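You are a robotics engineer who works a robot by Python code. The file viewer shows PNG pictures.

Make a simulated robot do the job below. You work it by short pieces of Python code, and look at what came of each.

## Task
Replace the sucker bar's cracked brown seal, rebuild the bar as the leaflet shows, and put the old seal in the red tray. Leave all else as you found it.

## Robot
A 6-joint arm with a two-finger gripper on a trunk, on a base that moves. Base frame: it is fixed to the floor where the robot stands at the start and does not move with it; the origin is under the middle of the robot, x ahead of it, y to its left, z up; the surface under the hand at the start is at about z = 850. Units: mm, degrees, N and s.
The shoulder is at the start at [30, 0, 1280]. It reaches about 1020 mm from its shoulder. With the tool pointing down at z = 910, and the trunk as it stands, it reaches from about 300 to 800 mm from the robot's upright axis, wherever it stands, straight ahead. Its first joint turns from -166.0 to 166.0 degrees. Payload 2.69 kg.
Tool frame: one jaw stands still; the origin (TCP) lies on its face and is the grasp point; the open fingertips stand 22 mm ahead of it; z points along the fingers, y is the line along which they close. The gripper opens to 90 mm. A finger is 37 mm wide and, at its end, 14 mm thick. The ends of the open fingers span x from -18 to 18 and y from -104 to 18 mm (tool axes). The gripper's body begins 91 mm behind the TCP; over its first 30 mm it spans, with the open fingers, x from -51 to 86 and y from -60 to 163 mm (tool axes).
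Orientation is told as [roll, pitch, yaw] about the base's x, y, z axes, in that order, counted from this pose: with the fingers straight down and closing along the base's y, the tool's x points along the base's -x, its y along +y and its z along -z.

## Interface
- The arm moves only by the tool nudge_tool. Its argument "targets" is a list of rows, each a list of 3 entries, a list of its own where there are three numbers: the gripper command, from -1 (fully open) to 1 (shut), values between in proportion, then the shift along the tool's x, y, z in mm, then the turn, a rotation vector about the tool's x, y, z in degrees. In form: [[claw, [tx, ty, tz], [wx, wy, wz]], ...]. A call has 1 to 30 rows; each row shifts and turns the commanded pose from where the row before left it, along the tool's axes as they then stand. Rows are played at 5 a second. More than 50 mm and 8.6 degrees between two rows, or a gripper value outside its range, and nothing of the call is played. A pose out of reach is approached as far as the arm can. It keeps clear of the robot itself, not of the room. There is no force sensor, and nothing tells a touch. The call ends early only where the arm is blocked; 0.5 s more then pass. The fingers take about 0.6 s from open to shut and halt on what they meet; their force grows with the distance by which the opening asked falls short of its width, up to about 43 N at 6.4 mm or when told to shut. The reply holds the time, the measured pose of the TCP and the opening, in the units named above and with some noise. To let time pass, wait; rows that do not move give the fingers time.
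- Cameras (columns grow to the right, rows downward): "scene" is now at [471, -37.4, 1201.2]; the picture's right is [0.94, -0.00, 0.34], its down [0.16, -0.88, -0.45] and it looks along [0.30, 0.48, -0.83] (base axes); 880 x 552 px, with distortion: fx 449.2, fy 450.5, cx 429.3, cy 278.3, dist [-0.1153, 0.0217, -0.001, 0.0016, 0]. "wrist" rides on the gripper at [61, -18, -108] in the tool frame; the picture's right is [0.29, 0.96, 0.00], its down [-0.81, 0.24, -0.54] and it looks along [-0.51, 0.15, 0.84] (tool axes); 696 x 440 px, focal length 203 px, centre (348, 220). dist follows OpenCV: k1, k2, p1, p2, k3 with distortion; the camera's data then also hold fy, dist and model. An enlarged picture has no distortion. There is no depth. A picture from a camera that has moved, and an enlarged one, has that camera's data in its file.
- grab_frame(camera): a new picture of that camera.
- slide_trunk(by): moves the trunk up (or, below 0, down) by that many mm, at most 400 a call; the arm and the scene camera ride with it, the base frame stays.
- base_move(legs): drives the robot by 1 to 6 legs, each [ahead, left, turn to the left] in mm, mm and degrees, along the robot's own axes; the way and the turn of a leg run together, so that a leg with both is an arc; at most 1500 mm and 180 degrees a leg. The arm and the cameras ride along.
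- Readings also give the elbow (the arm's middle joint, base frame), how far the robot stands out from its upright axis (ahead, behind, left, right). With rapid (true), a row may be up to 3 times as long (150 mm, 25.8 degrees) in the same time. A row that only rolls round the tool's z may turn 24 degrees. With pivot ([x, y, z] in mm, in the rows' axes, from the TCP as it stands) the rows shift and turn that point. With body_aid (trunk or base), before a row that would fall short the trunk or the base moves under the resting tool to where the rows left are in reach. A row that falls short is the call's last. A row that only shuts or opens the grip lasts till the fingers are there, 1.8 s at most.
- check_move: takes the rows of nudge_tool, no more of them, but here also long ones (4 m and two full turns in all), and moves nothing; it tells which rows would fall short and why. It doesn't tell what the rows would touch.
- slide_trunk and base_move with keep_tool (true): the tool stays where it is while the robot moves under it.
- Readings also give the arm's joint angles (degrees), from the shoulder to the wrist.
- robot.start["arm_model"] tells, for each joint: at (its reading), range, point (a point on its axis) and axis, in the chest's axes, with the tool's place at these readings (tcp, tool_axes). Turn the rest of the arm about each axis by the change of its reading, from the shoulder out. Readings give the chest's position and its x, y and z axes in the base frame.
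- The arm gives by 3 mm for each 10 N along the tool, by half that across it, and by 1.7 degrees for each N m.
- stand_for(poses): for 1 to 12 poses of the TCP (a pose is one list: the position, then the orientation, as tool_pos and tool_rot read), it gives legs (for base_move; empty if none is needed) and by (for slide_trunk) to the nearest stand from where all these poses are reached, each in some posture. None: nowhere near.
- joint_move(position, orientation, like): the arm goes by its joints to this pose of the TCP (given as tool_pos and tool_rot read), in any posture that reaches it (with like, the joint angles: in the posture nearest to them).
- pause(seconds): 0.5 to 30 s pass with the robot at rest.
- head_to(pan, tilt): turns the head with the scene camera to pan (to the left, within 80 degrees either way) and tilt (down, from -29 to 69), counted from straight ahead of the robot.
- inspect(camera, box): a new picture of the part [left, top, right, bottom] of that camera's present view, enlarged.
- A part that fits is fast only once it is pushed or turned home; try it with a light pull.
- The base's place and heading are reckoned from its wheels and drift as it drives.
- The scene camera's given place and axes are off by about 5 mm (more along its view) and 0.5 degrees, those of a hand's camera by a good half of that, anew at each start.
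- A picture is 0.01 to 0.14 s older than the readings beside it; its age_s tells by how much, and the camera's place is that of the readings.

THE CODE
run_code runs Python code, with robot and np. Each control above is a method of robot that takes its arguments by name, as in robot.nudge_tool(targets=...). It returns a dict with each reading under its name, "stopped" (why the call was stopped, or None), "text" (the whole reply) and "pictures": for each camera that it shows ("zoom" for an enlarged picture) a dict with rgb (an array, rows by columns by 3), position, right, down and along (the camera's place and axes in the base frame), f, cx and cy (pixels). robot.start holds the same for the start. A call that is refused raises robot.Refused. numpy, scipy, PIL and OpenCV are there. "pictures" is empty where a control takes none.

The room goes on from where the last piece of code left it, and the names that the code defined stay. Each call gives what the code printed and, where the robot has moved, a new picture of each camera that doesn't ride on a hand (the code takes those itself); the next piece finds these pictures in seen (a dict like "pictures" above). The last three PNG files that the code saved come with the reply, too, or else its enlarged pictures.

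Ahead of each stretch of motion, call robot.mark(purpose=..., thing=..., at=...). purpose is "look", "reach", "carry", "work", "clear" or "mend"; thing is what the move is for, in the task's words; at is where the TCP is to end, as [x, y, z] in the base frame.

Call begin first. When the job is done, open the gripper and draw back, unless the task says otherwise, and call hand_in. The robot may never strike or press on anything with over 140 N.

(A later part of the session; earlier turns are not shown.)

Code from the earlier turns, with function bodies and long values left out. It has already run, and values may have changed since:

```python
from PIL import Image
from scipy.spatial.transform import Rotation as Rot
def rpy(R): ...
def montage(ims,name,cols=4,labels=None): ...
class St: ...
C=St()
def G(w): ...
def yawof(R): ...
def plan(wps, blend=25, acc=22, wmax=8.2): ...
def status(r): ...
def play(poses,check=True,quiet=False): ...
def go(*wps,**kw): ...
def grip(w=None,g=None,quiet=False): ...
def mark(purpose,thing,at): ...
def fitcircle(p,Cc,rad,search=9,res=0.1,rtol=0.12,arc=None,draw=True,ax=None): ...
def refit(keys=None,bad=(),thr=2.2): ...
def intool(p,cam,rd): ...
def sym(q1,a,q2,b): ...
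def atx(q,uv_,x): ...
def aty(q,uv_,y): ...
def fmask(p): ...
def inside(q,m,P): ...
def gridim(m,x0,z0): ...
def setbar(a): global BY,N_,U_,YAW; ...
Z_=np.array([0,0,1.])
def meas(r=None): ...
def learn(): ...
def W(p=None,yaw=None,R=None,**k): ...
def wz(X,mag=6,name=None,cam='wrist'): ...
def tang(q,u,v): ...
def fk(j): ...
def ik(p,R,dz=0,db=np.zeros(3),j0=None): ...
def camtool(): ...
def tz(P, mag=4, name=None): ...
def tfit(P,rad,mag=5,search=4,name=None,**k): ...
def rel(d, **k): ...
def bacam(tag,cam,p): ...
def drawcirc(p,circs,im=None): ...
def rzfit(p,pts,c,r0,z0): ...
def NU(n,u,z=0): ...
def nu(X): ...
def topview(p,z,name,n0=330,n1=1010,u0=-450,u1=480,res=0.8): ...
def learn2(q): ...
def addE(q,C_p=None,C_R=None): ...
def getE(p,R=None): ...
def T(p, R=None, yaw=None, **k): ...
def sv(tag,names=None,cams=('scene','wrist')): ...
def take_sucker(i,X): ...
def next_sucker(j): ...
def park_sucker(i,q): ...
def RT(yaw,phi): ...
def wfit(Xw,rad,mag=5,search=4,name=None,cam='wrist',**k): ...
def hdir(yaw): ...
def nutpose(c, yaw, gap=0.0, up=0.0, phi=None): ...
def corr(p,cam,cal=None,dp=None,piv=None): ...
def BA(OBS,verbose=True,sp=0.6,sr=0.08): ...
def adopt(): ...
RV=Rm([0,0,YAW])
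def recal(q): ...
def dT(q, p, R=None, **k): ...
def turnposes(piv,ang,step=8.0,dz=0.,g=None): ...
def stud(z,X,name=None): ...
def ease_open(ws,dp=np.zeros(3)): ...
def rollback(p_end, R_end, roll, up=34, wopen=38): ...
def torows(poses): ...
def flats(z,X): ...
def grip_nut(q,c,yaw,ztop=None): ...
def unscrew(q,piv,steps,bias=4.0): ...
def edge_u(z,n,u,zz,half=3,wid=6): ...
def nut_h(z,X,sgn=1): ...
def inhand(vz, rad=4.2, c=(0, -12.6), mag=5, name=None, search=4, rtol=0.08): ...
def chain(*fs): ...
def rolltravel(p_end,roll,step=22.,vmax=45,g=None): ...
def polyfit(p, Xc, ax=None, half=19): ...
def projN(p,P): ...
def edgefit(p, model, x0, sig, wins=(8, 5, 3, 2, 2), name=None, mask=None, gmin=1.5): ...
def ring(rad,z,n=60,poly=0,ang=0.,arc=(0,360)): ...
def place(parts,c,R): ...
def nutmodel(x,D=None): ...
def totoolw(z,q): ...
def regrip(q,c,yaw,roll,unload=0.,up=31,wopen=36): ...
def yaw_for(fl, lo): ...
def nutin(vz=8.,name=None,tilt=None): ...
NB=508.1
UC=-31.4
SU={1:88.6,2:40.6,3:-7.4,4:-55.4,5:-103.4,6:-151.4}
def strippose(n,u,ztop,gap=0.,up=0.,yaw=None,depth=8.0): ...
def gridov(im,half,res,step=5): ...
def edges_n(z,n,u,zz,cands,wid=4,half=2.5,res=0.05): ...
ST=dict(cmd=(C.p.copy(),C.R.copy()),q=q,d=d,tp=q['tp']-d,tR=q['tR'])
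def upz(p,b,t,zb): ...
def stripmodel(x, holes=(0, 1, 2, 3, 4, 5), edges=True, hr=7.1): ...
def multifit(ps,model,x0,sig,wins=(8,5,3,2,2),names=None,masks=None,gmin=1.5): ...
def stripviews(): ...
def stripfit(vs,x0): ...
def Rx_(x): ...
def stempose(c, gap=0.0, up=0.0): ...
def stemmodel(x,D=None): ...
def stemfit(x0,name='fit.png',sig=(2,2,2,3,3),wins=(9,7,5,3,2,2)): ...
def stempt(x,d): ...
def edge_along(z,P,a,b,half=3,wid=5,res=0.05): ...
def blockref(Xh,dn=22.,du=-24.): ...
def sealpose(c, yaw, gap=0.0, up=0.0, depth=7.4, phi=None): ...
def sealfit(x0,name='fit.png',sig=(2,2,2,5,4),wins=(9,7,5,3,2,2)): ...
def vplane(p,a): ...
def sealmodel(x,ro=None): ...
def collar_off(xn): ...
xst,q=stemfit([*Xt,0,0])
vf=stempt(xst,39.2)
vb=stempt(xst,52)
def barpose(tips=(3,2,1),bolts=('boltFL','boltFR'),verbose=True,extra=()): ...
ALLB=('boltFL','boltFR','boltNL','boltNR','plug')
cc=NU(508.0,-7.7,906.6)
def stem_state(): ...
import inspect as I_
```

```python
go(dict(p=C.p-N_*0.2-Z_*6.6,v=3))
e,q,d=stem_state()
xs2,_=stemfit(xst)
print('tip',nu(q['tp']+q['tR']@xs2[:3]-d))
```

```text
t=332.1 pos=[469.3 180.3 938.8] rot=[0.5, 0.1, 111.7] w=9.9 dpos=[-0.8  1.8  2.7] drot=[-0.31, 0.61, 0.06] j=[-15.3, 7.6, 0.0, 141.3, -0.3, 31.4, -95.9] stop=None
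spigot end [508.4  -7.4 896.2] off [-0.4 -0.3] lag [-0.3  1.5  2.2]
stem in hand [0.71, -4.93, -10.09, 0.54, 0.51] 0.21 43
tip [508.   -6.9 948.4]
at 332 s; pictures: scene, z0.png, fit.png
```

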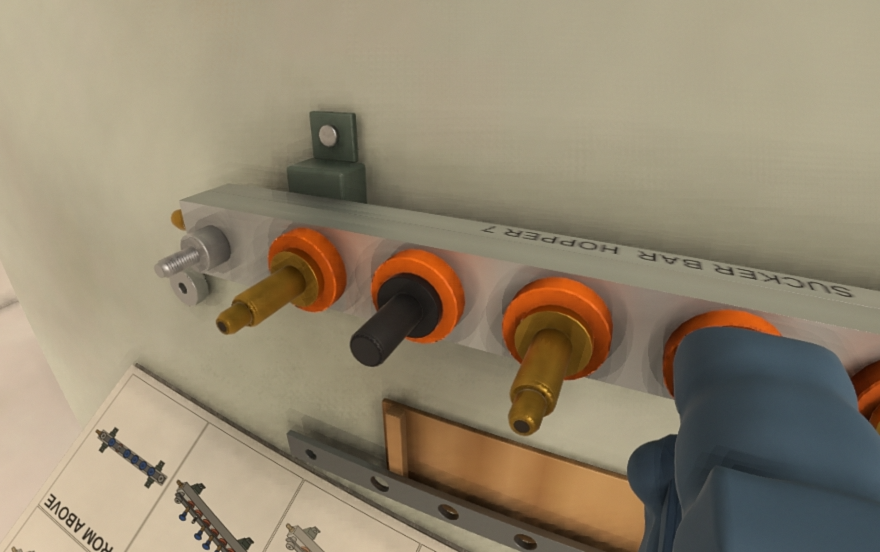

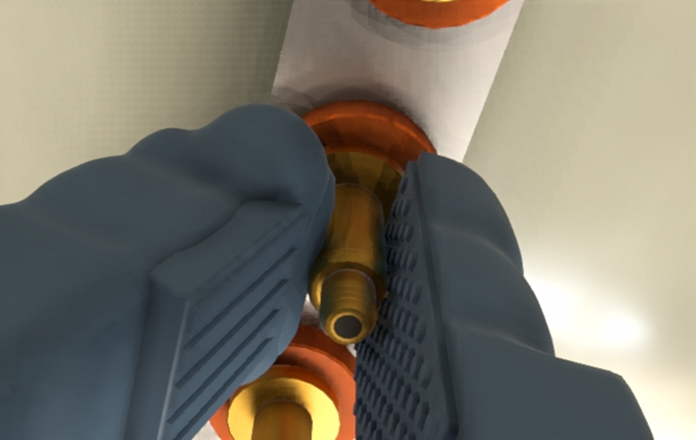

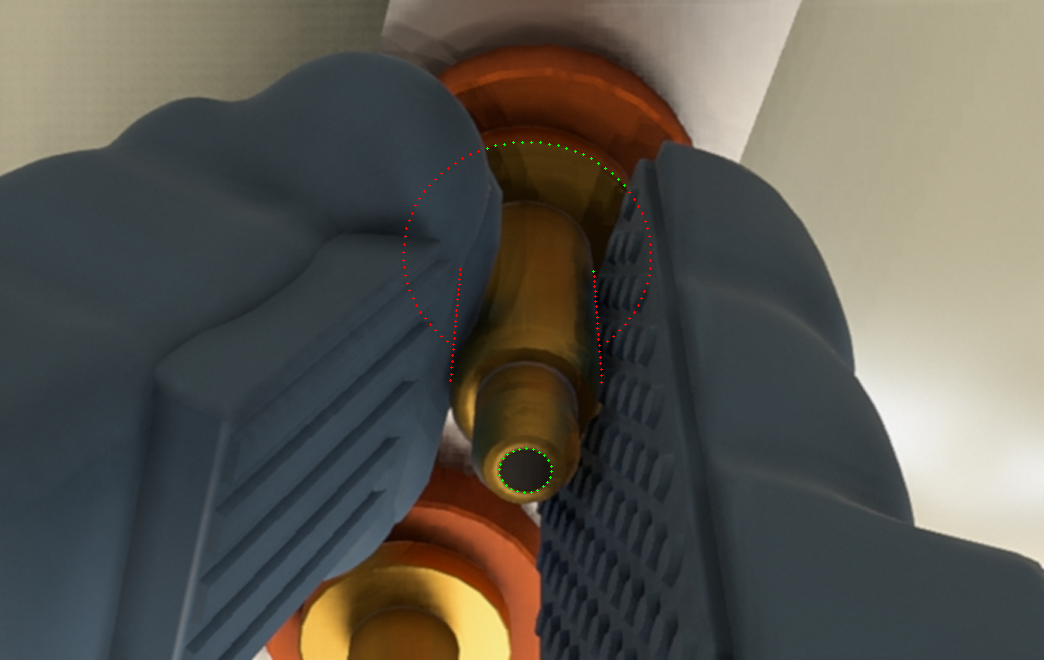

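```python
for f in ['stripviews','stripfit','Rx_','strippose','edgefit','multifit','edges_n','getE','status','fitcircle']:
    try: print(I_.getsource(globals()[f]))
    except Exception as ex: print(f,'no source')
print(ST)
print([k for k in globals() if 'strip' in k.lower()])
```

```text
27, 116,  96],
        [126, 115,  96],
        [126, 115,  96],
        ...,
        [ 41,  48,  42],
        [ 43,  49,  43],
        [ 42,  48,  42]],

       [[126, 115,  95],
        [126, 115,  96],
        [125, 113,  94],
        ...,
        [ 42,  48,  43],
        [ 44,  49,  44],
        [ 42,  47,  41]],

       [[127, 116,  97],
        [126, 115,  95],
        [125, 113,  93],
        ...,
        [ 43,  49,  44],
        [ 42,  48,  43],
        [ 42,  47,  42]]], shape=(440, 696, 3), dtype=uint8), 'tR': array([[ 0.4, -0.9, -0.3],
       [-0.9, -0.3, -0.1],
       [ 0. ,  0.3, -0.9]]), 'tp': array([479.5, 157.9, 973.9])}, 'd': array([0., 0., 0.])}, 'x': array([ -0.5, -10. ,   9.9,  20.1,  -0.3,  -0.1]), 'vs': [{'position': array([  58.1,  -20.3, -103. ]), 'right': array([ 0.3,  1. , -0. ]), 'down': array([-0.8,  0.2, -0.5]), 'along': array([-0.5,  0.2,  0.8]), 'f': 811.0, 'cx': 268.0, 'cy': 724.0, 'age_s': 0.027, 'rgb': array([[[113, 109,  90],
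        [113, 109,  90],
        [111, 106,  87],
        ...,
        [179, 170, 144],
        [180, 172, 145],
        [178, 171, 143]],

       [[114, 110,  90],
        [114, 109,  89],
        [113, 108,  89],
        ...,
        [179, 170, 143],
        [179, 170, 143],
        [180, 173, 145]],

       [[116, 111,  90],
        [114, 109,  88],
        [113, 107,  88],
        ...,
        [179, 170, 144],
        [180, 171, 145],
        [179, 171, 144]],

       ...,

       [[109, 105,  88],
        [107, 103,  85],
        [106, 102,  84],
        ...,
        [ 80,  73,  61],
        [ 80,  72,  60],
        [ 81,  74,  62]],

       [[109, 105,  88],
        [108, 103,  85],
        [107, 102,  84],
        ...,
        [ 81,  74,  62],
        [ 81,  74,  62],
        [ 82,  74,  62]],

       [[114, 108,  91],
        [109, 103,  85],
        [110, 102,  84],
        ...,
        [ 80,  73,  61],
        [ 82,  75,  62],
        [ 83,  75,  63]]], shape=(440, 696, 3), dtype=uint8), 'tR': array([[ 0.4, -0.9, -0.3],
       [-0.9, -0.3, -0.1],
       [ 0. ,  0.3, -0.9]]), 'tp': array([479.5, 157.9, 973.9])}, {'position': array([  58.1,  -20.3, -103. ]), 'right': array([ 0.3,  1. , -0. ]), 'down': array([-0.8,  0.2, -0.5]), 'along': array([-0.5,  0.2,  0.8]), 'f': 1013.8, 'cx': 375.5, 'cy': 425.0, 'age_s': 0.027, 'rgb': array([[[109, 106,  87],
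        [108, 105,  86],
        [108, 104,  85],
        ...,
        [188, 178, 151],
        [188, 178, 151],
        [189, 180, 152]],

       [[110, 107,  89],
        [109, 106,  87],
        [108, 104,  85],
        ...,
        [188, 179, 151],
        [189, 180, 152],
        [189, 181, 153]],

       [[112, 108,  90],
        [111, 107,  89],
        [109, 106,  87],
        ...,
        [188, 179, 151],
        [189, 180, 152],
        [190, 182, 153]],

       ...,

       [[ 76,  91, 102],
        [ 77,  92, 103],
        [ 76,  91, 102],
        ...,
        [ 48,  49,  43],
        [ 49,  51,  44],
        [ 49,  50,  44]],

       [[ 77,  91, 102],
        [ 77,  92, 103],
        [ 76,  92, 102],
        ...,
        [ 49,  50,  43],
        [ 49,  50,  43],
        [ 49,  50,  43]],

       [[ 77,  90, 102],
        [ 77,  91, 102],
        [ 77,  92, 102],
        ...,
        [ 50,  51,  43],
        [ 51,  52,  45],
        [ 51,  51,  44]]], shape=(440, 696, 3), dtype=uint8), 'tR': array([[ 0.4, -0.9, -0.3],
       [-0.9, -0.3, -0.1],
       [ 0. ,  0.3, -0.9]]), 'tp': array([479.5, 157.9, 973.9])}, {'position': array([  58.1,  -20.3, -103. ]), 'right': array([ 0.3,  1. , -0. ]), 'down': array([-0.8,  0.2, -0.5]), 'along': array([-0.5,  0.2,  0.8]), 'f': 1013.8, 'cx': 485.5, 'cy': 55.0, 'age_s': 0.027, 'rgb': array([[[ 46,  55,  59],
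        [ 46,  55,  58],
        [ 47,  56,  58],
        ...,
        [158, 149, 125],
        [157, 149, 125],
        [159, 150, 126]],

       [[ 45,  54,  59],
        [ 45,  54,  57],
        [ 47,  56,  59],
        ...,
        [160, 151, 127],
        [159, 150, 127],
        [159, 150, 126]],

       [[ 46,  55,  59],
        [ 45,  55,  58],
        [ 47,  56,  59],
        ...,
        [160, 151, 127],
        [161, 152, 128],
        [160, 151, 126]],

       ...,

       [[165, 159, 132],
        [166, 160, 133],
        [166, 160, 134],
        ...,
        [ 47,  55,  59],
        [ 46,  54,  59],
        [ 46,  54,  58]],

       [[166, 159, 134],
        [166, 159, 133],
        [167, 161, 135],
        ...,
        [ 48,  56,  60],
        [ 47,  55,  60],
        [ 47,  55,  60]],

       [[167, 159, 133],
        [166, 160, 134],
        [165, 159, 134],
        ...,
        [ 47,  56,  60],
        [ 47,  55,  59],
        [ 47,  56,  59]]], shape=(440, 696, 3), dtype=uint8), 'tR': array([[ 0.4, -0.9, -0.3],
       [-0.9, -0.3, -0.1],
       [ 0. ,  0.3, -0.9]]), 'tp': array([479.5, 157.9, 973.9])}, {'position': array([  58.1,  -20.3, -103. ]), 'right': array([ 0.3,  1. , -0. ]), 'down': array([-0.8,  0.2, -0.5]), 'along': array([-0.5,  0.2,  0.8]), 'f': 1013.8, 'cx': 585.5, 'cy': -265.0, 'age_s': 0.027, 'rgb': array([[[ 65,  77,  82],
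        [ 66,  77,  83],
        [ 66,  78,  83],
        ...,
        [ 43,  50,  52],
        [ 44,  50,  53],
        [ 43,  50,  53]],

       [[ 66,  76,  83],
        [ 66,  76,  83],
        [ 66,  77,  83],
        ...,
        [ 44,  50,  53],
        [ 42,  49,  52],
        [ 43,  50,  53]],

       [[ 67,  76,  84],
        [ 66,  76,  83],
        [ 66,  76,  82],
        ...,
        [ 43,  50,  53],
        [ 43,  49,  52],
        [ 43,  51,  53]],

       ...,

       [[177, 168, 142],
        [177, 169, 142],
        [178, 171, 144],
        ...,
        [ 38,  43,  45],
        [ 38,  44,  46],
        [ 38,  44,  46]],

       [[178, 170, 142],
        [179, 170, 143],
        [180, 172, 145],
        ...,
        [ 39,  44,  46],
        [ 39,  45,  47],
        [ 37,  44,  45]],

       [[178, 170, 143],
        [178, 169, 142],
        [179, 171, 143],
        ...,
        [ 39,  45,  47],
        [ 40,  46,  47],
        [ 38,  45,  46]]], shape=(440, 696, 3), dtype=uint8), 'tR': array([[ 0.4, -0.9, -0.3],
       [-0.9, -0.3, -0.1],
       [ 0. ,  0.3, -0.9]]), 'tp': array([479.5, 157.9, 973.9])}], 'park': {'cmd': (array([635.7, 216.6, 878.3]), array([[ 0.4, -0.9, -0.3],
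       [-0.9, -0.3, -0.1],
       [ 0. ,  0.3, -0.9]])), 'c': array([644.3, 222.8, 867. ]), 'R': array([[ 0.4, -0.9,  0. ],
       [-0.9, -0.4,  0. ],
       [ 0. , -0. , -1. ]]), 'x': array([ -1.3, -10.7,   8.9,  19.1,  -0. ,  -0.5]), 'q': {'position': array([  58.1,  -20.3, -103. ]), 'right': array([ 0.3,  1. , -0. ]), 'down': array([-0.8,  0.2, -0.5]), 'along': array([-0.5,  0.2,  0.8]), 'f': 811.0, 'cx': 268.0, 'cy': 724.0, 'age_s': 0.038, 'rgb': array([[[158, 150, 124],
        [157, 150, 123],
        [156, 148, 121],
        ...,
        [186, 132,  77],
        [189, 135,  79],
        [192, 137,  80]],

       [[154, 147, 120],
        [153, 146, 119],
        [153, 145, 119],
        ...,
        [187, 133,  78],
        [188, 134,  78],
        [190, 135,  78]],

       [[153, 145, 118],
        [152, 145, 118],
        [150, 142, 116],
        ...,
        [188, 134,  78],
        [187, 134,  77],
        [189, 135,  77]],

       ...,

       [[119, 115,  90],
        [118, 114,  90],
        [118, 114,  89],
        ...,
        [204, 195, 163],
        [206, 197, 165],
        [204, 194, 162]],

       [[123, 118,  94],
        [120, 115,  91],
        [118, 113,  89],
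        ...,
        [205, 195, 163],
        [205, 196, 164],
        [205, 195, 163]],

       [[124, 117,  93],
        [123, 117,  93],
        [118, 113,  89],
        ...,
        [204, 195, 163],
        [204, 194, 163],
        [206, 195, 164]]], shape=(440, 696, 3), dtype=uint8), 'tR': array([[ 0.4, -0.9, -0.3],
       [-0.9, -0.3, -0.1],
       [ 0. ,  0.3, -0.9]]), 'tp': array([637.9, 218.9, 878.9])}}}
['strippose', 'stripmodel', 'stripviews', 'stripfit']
at 332 s; pictures: none, as the robot has not moved
```

```python
print(ST.keys(), ST['park'].keys(), nu(ST['park']['c']), nu(ST['park']['cmd'][0]), nu(ST['park']['q']['tp']), nu(ST['tp']), rpy(ST['tR']), rpy(ST['park']['q']['tR']))
```

```text
dict_keys(['cmd', 'q', 'd', 'tp', 'tR', 'views', 'scene', 'up', 'x', 'vs', 'park']) dict_keys(['cmd', 'c', 'R', 'x', 'q']) [681. -31. 867.] [670.8 -33.6 878.3] [673.6 -32.2 878.9] [502.8 -31.7 931.6] [ 19.2   0.4 111.6] [ 18.7   0.2 111.7]
at 332 s; pictures: none, as the robot has not moved
```

```python
mark('clear','stem',C.p+Z_*45-N_*3.5)
ease_open([7,10,14,20])
p0=C.p.copy()
ph,Rh=strippose(680,-31,867.2,gap=4,up=24,depth=8.2)
print(nu(ph))
ps=chain(lambda:plan([dict(p=p0-N_*3.5+Z_*3,v=5,b=2),dict(p=p0-N_*3.5+Z_*56,w=24,v=25,b=14),T(ph+Z_*50-N_*25,R=Rh,w=30,v=42,b=30),T(ph,R=Rh,w=30,v=25)]))
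k=next(i for i,p in enumerate(ps) if p[0][2]>p0[2]+48)
print(len(ps),k,[np.round(nu(p[0]+p[1]@[0,0,22])).tolist() for p in ps])
```

```text
[669.6 -31.  903.8]
10 3 [[500.0, -8.0, 918.0], [499.0, -8.0, 934.0], [499.0, -8.0, 958.0], [520.0, -12.0, 964.0], [557.0, -18.0, 954.0], [593.0, -25.0, 944.0], [627.0, -30.0, 933.0], [644.0, -32.0, 916.0], [656.0, -32.0, 895.0], [661.0, -31.0, 883.0]]
at 334 s; pictures: scene
```

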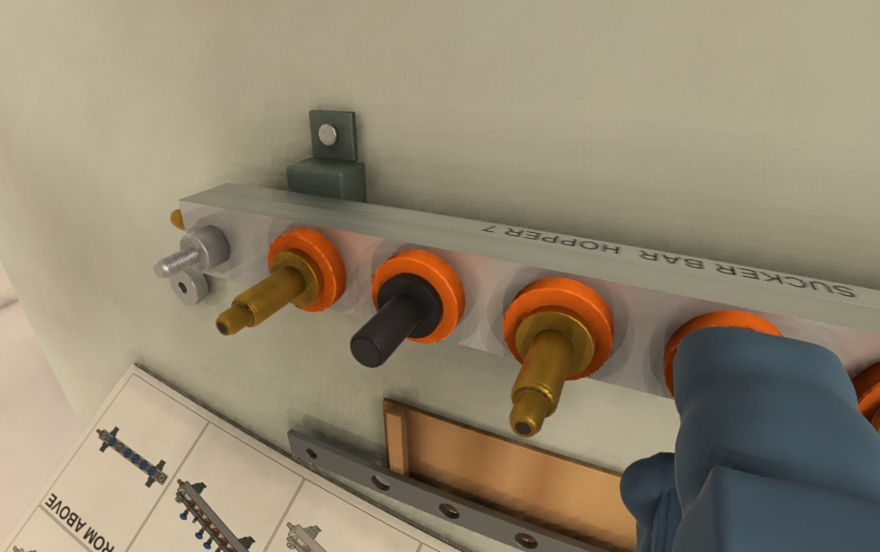

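```python
mark('reach','strip',strippose(680,-31,867.2,depth=8.2)[0])
ps=plan([dict(p=p0-N_*3.5+Z_*2,v=4,b=1.5),dict(p=p0-N_*3.5+Z_*66,w=24,v=25,b=14),T(ph+Z_*56-N_*25,R=Rh,w=30,v=42,b=30),T(ph,R=Rh,w=30,v=25)])
print([np.round(nu(p[0]+p[1]@[0,0,22])).tolist() for p in ps])
play(ps)
q=tz([0,-10,30],2,'z0.png');addE(q)
cS=q['tR'].T@(ST['park']['c']-q['tp']);print(cS)
Image.fromarray(robot.grab_frame(camera='wrist')['pictures']['wrist']['rgb']).resize((1392,880)).save('w.png')
```

```text
[[500.0, -8.0, 916.0], [499.0, -8.0, 930.0], [499.0, -8.0, 953.0], [503.0, -8.0, 976.0], [533.0, -14.0, 970.0], [568.0, -20.0, 959.0], [604.0, -27.0, 949.0], [632.0, -31.0, 935.0], [647.0, -32.0, 916.0], [656.0, -32.0, 895.0], [661.0, -31.0, 883.0]]
t=336.5 pos=[633.  219.9 903.5] rot=[18.9, -0.1, 111.6] w=29.4 dpos=[ 0.3  2.1 -0.8] drot=[-0.14, 0.39, -0.02] j=[-15.4, 37.3, 0.0, 99.9, -2.1, 61.5, -94.7] stop=None
[  2.3 -22.9  31.1]
at 336 s; pictures: scene, z0.png, w.png
```

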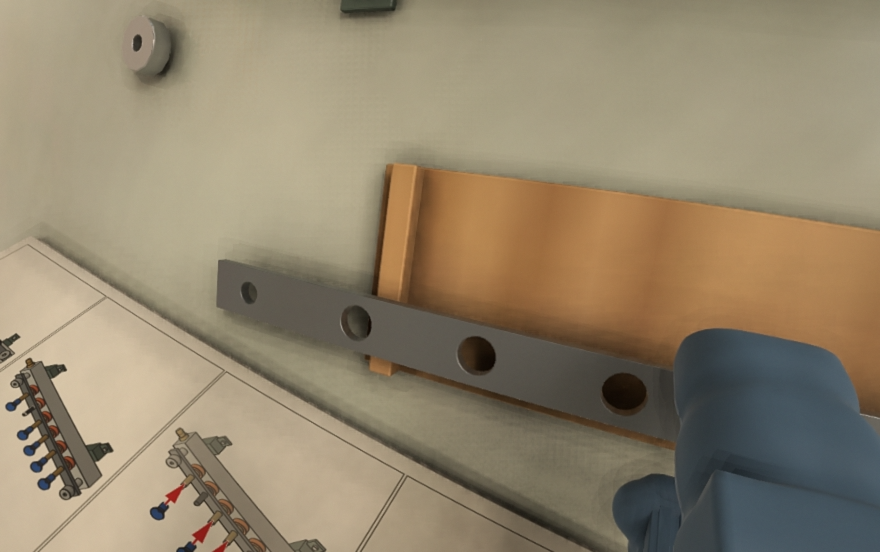

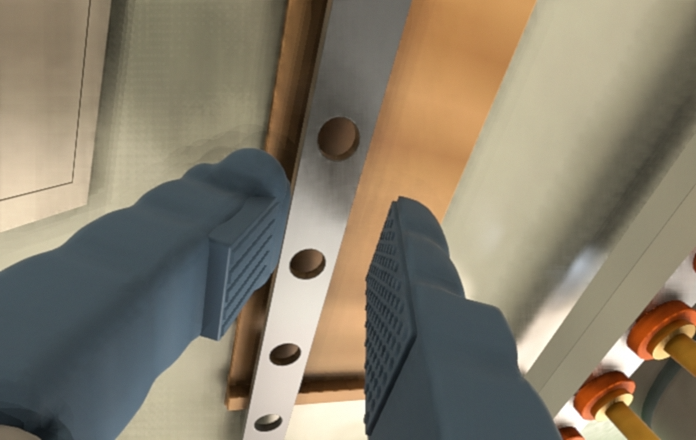

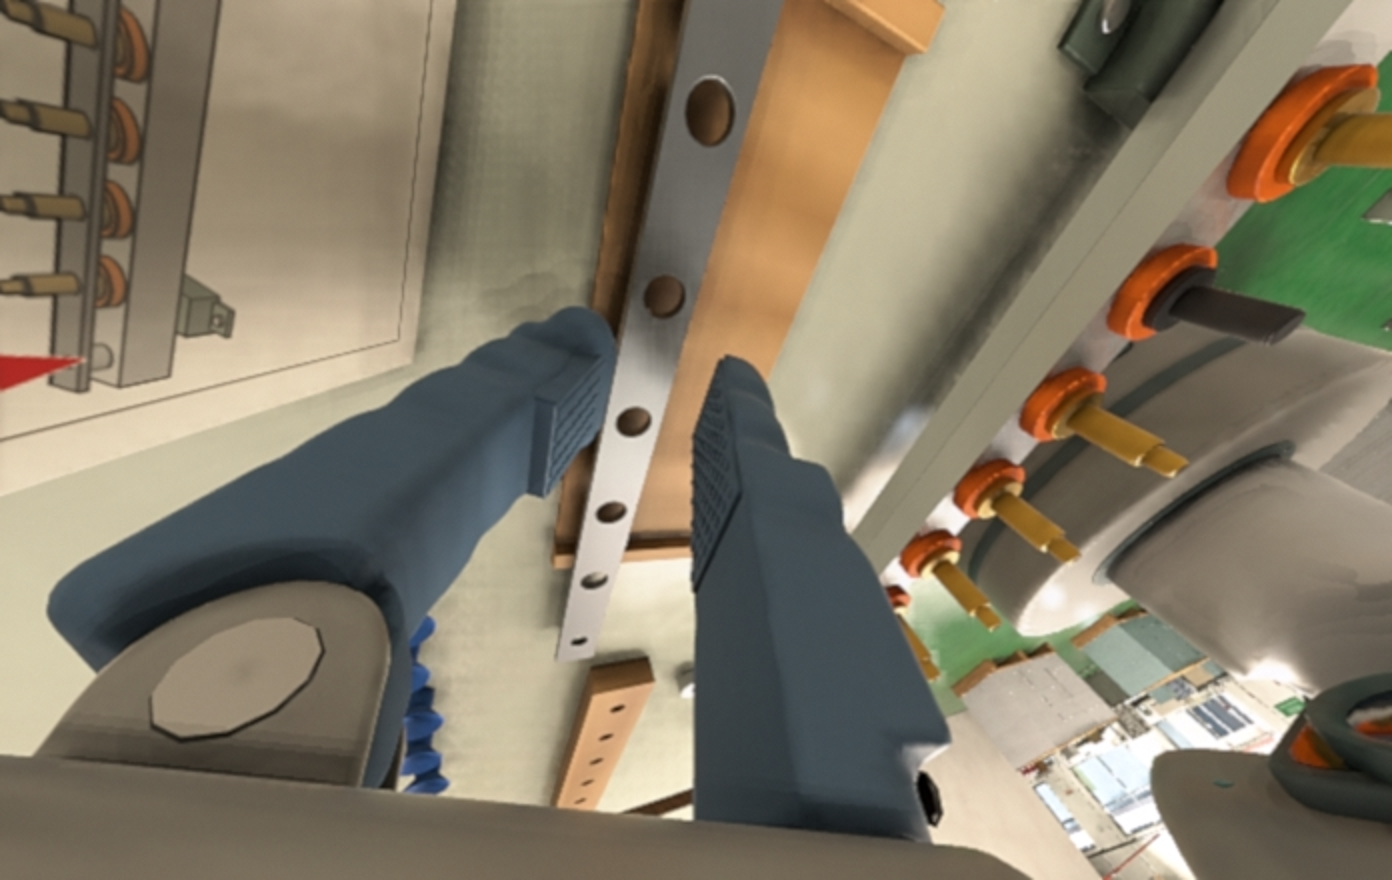

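```python
def stripviews2(c): return [tz(np.array(c)+[x,0,0],m) for x,m in[(65,4),(15,5),(-45,5),(-130,5)]]
vs=stripviews2(cS)
x0=np.r_[cS+[0,1,0],19,0,0]
xs=stripfit(vs,x0); xs=stripfit(vs,xs)
q=vs[0]
cW=q['tp']+q['tR']@xs[:3];RW=q['tR']@Rx_(xs)
print(nu(cW),'axis',nu(RW[:,0])*100,'normal',nu(RW[:,2])*100)
```

```text
strip in hand [1.76, -20.31, 30.73, 19.49, 0.28, -0.05] 0.26 717
strip in hand [1.76, -20.31, 30.73, 19.49, 0.28, -0.05] 0.25 717
[678.7 -30.5 868.2] axis [   0.4 -100.     0. ] normal [   1.   -0. -100.]
at 336 s; pictures: fit.png
```

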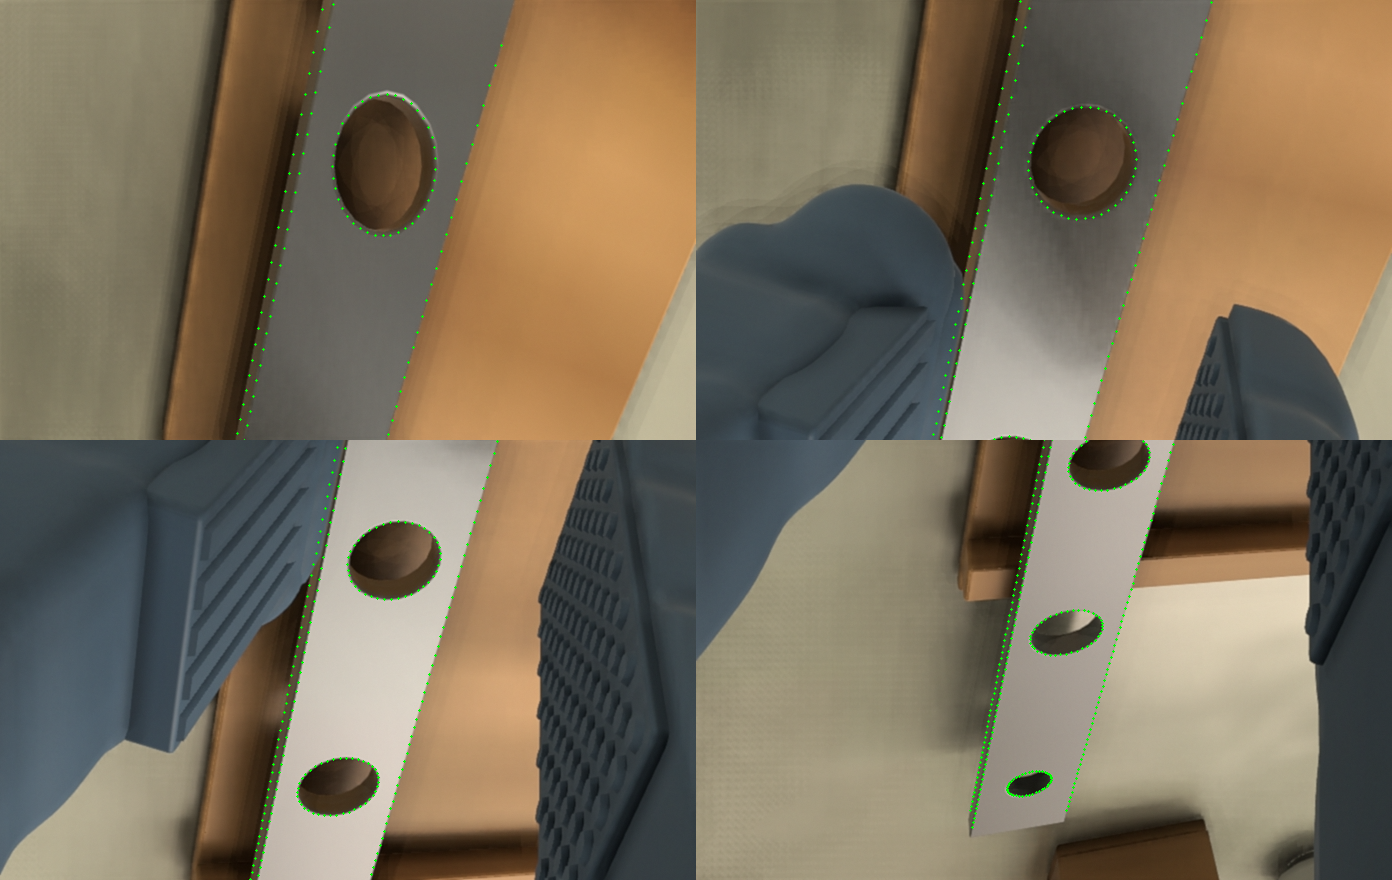

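```python
n_,u_,z_=nu(cW)
pg,Rg=strippose(n_,u_,z_,gap=2.6,up=0.5,yaw=111.9,depth=8.0)
go(dT(q,pg+Z_*8,Rg,w=29,v=12,b=4),dT(q,pg,Rg,w=29,v=5))
q=tz([0,-10,30],2,'z0.png')
cS=q['tR'].T@(cW-q['tp']);vs=stripviews2(cS)
xs=stripfit(vs,np.r_[cS,19,0,0])
print('fixed tip in strip frame',Rx_(xs).T@(np.array([0,0,22])-xs[:3]))
```

```text
t=337.3 pos=[635.7 219.  881.1] rot=[18.8, -0.1, 111.6] w=28.7 dpos=[ 2.1  2.6 -0.8] drot=[0.13, 0.29, -0.18] j=[-15.2, 39.5, 0.0, 100.0, -2.2, 59.1, -94.6] stop=None
strip in hand [-0.13, -12.12, 10.63, 19.37, 0.25, -0.07] 0.32 732
fixed tip in strip frame [ 0.1 15.2  6.7]
at 337 s; pictures: scene, z0.png, fit.png
```

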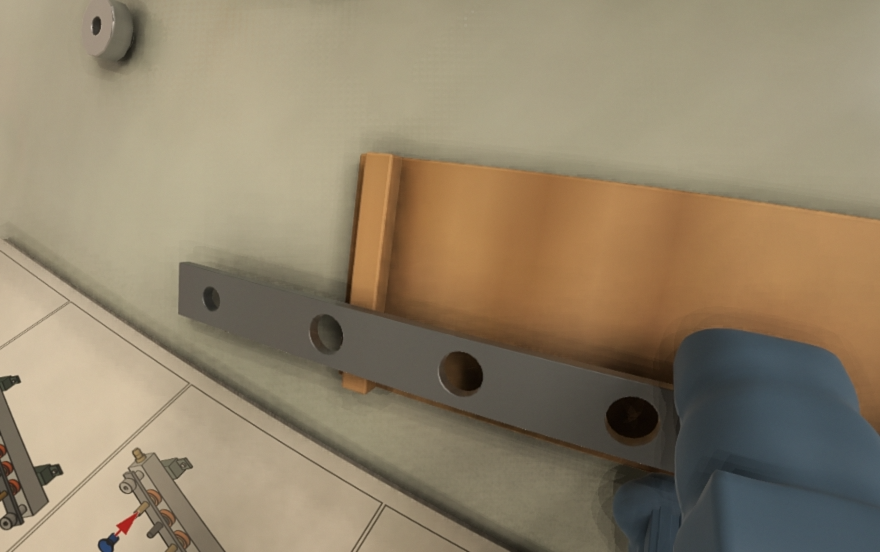

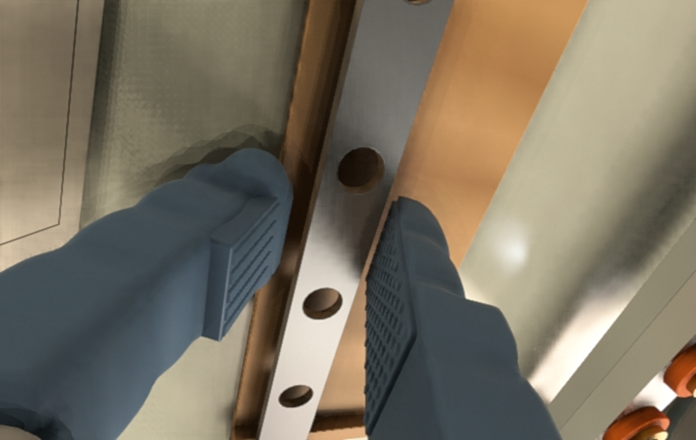

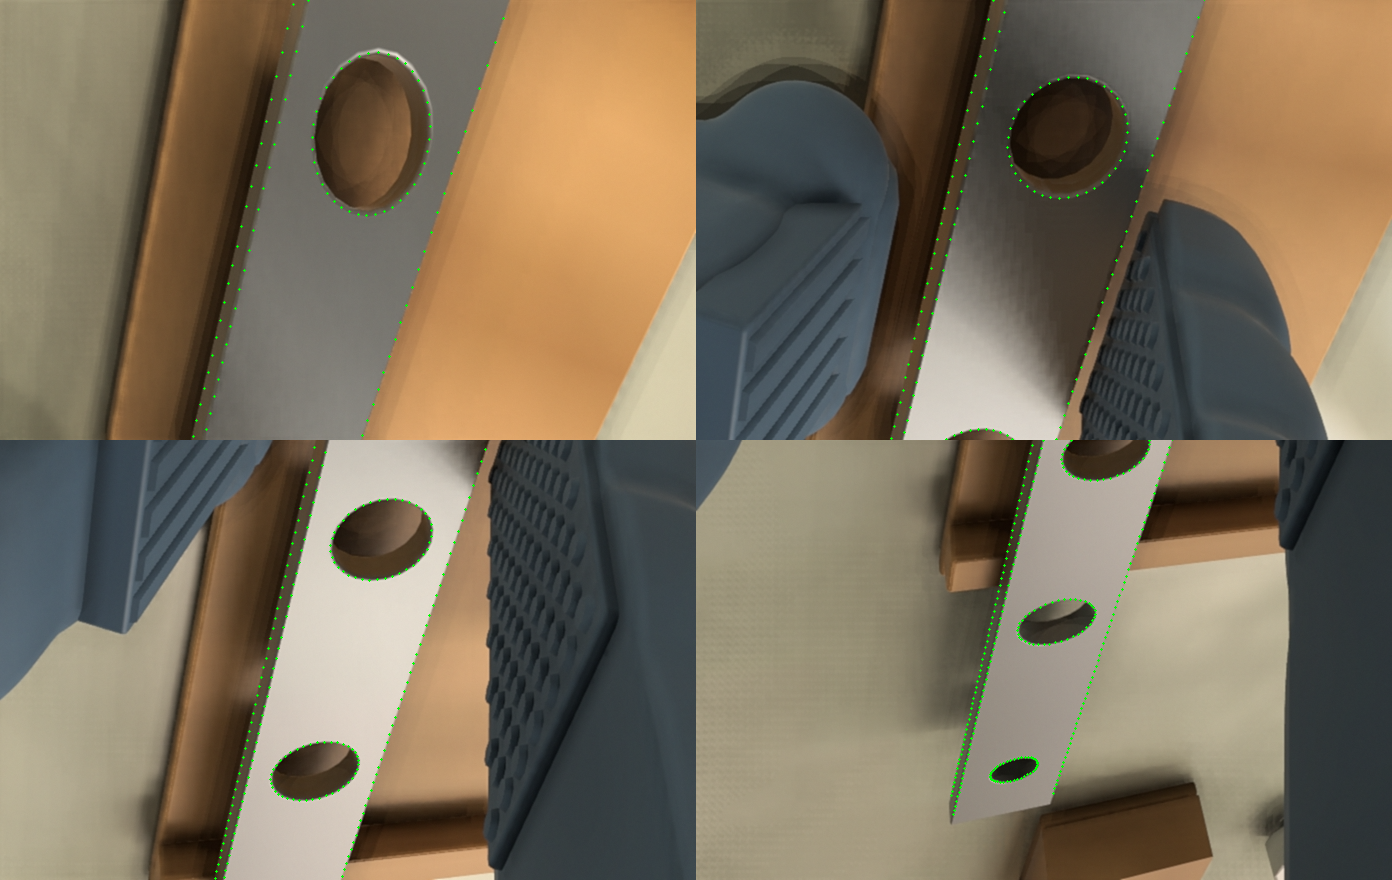

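```python
p1=C.p+N_*1.3-Z_*1.0
play([(C.p+N_*0.7-Z_*0.7,C.R.copy(),G(25)),(p1,C.R.copy(),G(22)),(p1,C.R.copy(),G(18)),(p1,C.R.copy(),1.0)],check=False)
vs=stripviews();xs=stripfit(vs,ST['x']);q=vs[0]
print(nu(q['tp']+q['tR']@xs[:3]),nu((q['tR']@Rx_(xs))[:,2])*100)
```

```text
t=338.8 pos=[633.9 220.3 880.5] rot=[19.1, 0.0, 111.5] w=21.4 dpos=[-0.9  3.4 -0.4] drot=[-0.07, 0.53, -0.28] j=[-15.4, 39.8, 0.0, 99.8, -2.2, 59.4, -94.4] stop=None
strip in hand [1.03, -10.04, 9.62, 20.35, 0.14, -0.03] 0.26 706
[678.3 -31.8 868.2] [   2.2   -0.2 -100. ]
at 339 s; pictures: scene, fit.png
```

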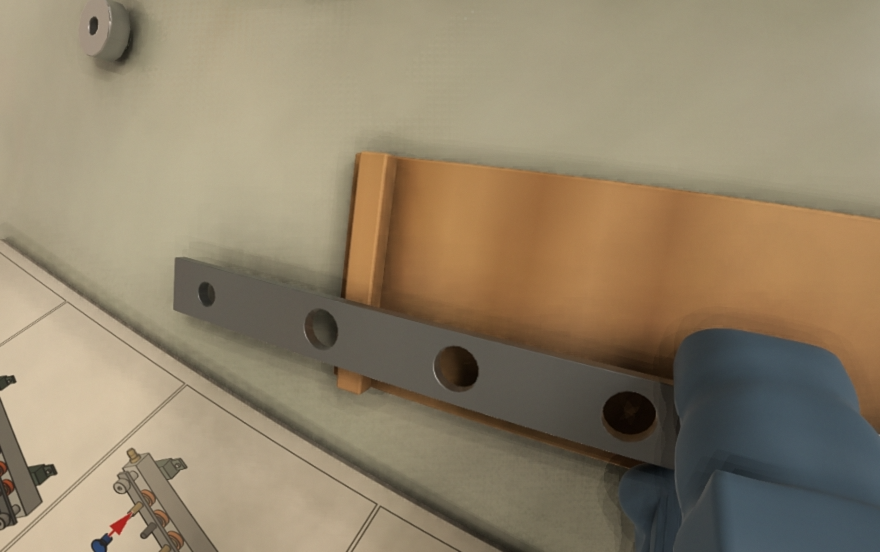

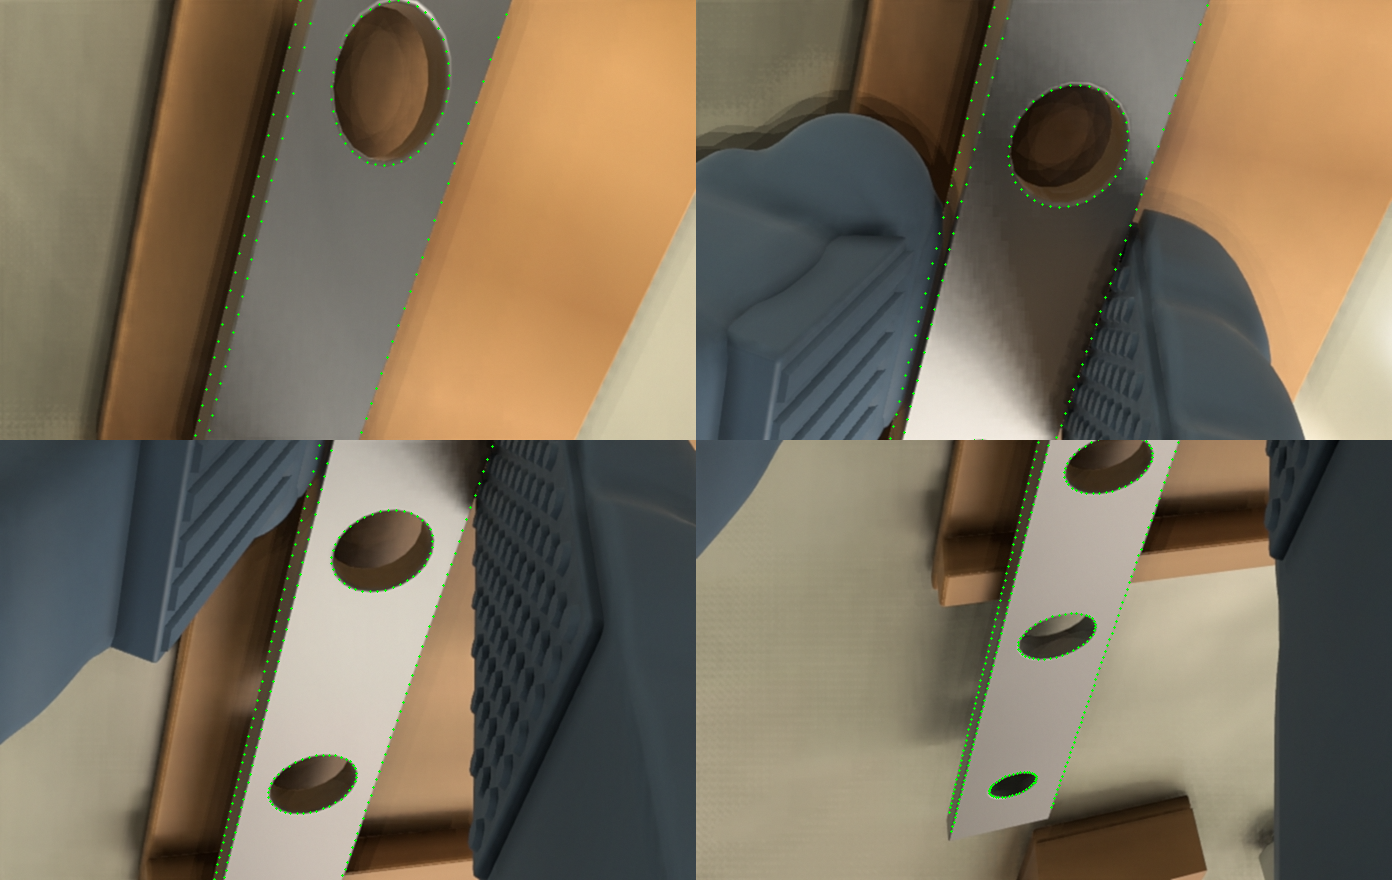

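```python
def strip_tool(x,ztop,dn=0.,du=0.):
    R=RV@Rx_(x).T
    return NU(NB+dn,UC+du,ztop)-R@x[:3],R
pf,Rf=strip_tool(xs,918.3);ph,Rh=strip_tool(xs,959.5)
mark('carry','strip',pf)
ps=plan([dict(p=C.p+Z_*25,v=14,b=15),T(ph+N_*90+Z_*15,R=Rh,v=36,b=40),T(ph+Z_*20,R=Rh,v=30,b=14),T(ph,R=Rh,v=8)],acc=12)
print([np.round(nu(p[0]+p[1]@[0,0,22])).tolist() for p in ps])
play(ps)
def strip_state(x0,tips=(4,3,2,1,6),name='w.png'):
    vs=stripviews();x=stripfit(vs,x0);q=vs[0];d=barpose(tips=tips,bolts=ALLB)
    c=q['tp']+q['tR']@x[:3]-d;R=q['tR']@Rx_(x)
    print('centre',nu(c),'off',nu(NU(NB,UC,c[2])-c)[:2],'rot (N,U,Z)',np.round(nu(Rot.from_matrix(R@RV.T).as_rotvec(degrees=True)),2).tolist(),'lag',nu(q['tp']-d-C.p))
    Image.fromarray(robot.grab_frame(camera='wrist')['pictures']['wrist']['rgb']).resize((1392,880)).save(name)
    return x,q,d,c,R
xs,q,d,c,R=strip_state(xs)
```

```text
[[663.0, -33.0, 871.0], [661.0, -33.0, 884.0], [650.0, -33.0, 899.0], [629.0, -33.0, 920.0], [604.0, -32.0, 945.0], [577.0, -32.0, 961.0], [549.0, -32.0, 968.0], [521.0, -32.0, 969.0], [502.0, -32.0, 970.0], [494.0, -32.0, 965.0], [494.0, -32.0, 958.0], [494.0, -32.0, 951.0]]
t=341.6 pos=[478.4 157.4 971.5] rot=[20.4, -0.1, 111.5] w=21.4 dpos=[0.9 2.1 0.2] drot=[-0.13, 0.37, -0.03] j=[-13.0, 14.1, 0.0, 127.3, -3.2, 58.6, -96.1] stop=None
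strip in hand [1.03, -9.98, 9.57, 20.11, 0.15, -0.04] 0.27 675
landmark offset [0. 0. 0.] 0
centre [508.8 -30.8 959.7] off [-0.7 -0.6] rot (N,U,Z) [0.11, 0.22, -0.06] lag [1.6 2.3 0.9]
at 342 s; pictures: scene, fit.png, w.png
```

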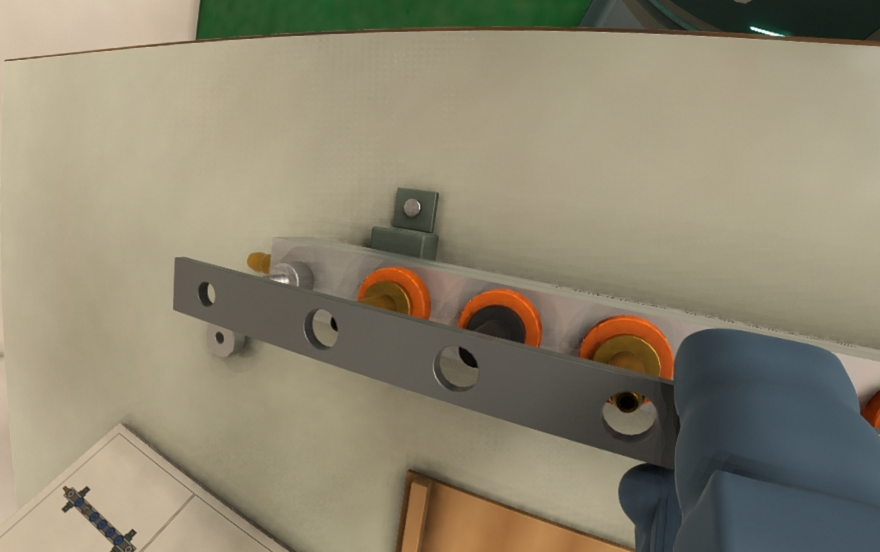

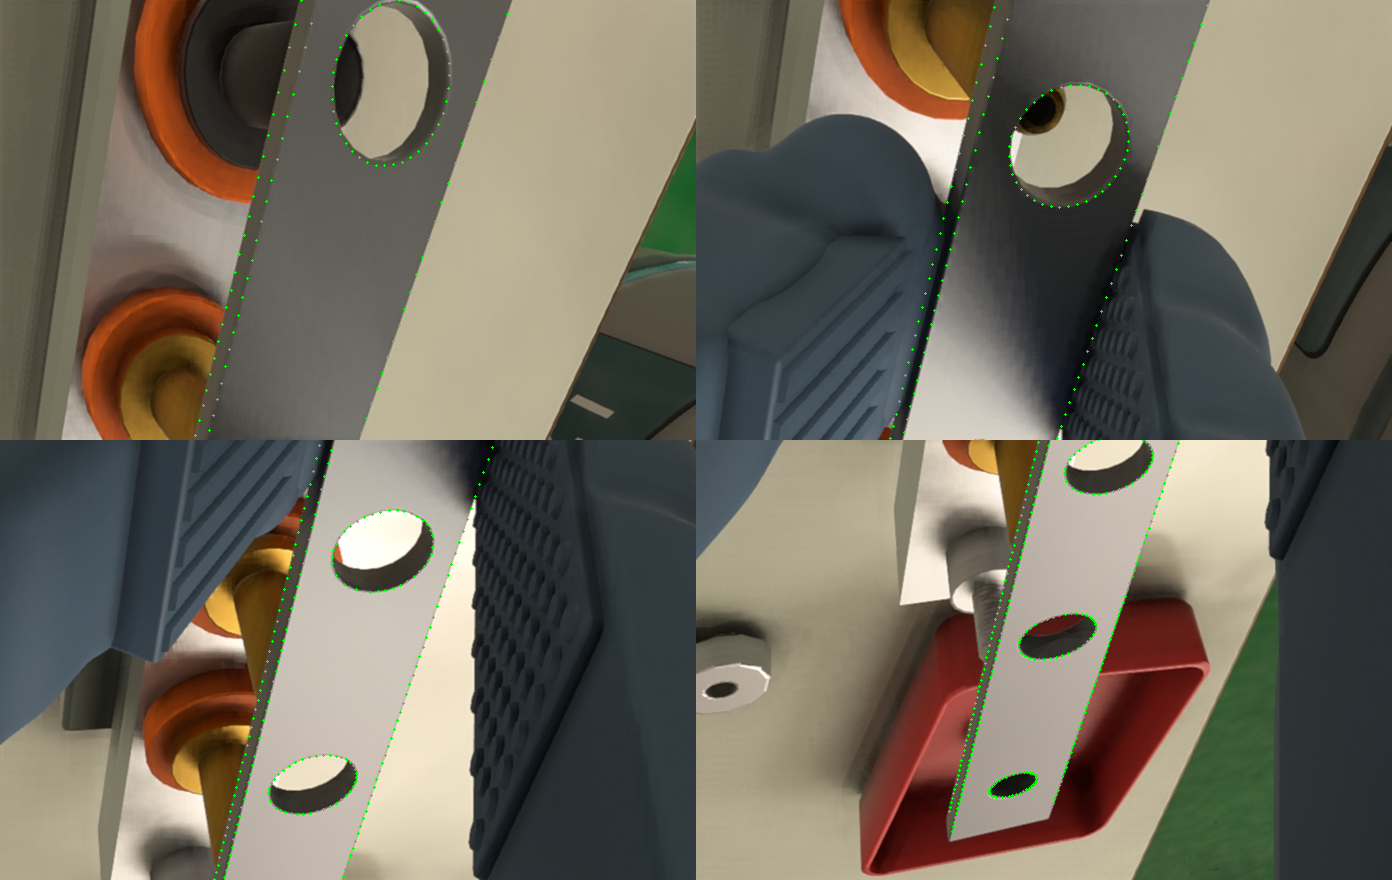

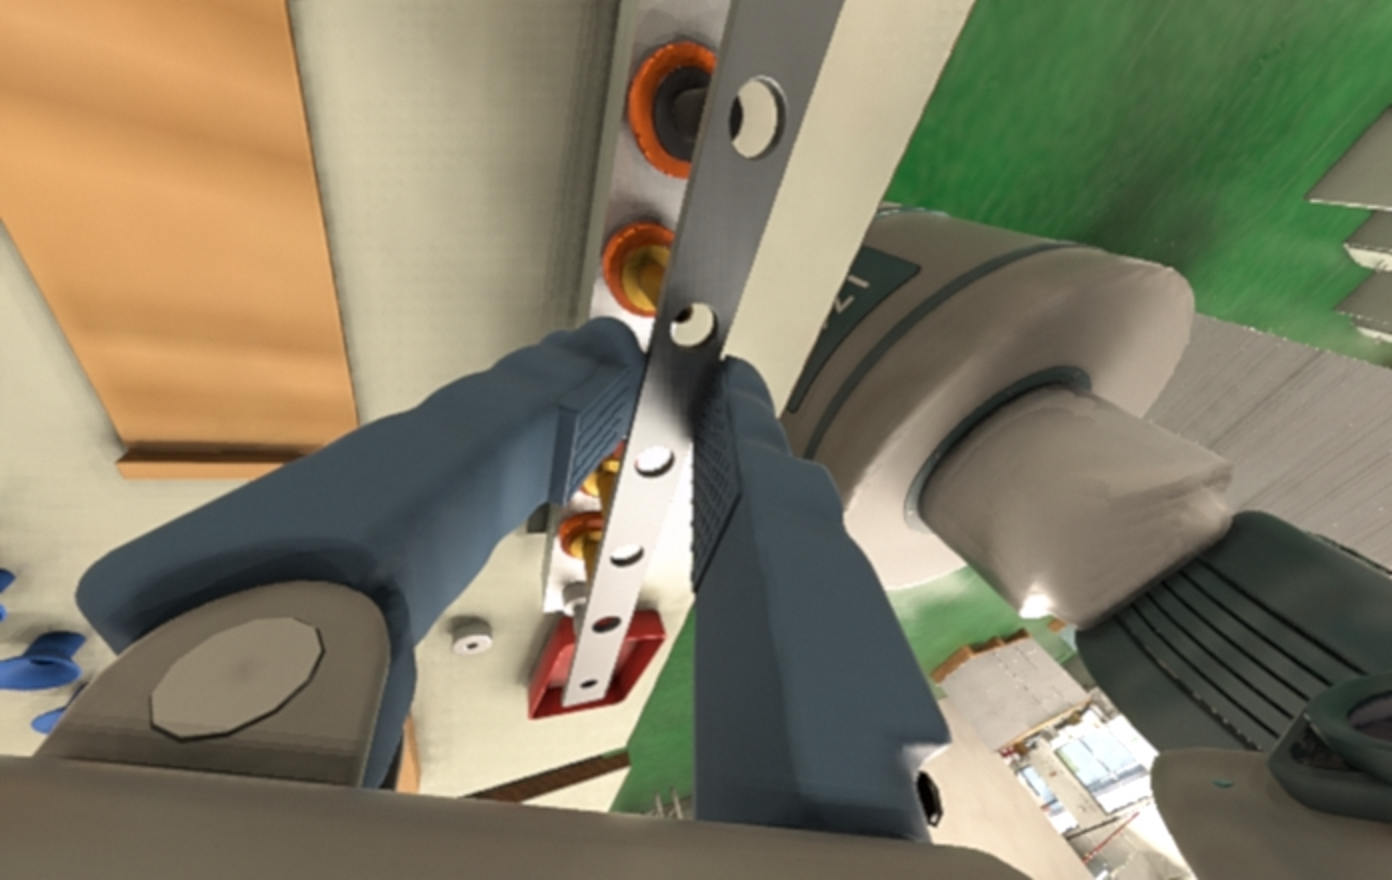

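```python
addE(q)
go(dict(p=C.p-N_*0.6-U_*0.5-Z_*12.7,v=5))
xs,q,d,c,R=strip_state(xs)
for i in (4,3,2,1):
    Pt=q['tR'].T@(NU(NB,SU[i],948.4)-q['tp'])
    z=wz(NU(NB,SU[i],948.4),6);X,rr,o,sc=fitcircle(z,NU(NB,SU[i],948.4)+d,1.9,search=3,rtol=.1,res=.05)
    hc=c+d+R@[-(SU[i]-UC),0,0]
    print(i,nu(X-hc),round(sc,1))
```

```text
t=342.6 pos=[476.9 156.8 960. ] rot=[20.3, -0.1, 111.5] w=21.4 dpos=[-0.3  2.2  1.4] drot=[-0.09, 0.28, -0.03] j=[-12.8, 15.3, 0.0, 128.0, -3.3, 56.7, -96.1] stop=None
strip in hand [1.04, -10.0, 9.57, 20.04, 0.15, -0.04] 0.26 669
landmark offset [ 0.7  0.1 -0.3] 3
centre [506.8 -31.2 947.4] off [ 1.3 -0.2] rot (N,U,Z) [0.09, 0.22, -0.07] lag [0.2 2.4 1.3]
4 [1.3 0.3 1. ] 1.9
3 [ 1.4 -0.2  1. ] 2.8
2 [ 1.2 -0.3  0.9] 2.8
1 [ 1.2 -0.2  0.8] 2.8
at 343 s; pictures: scene, fit.png, w.png
```

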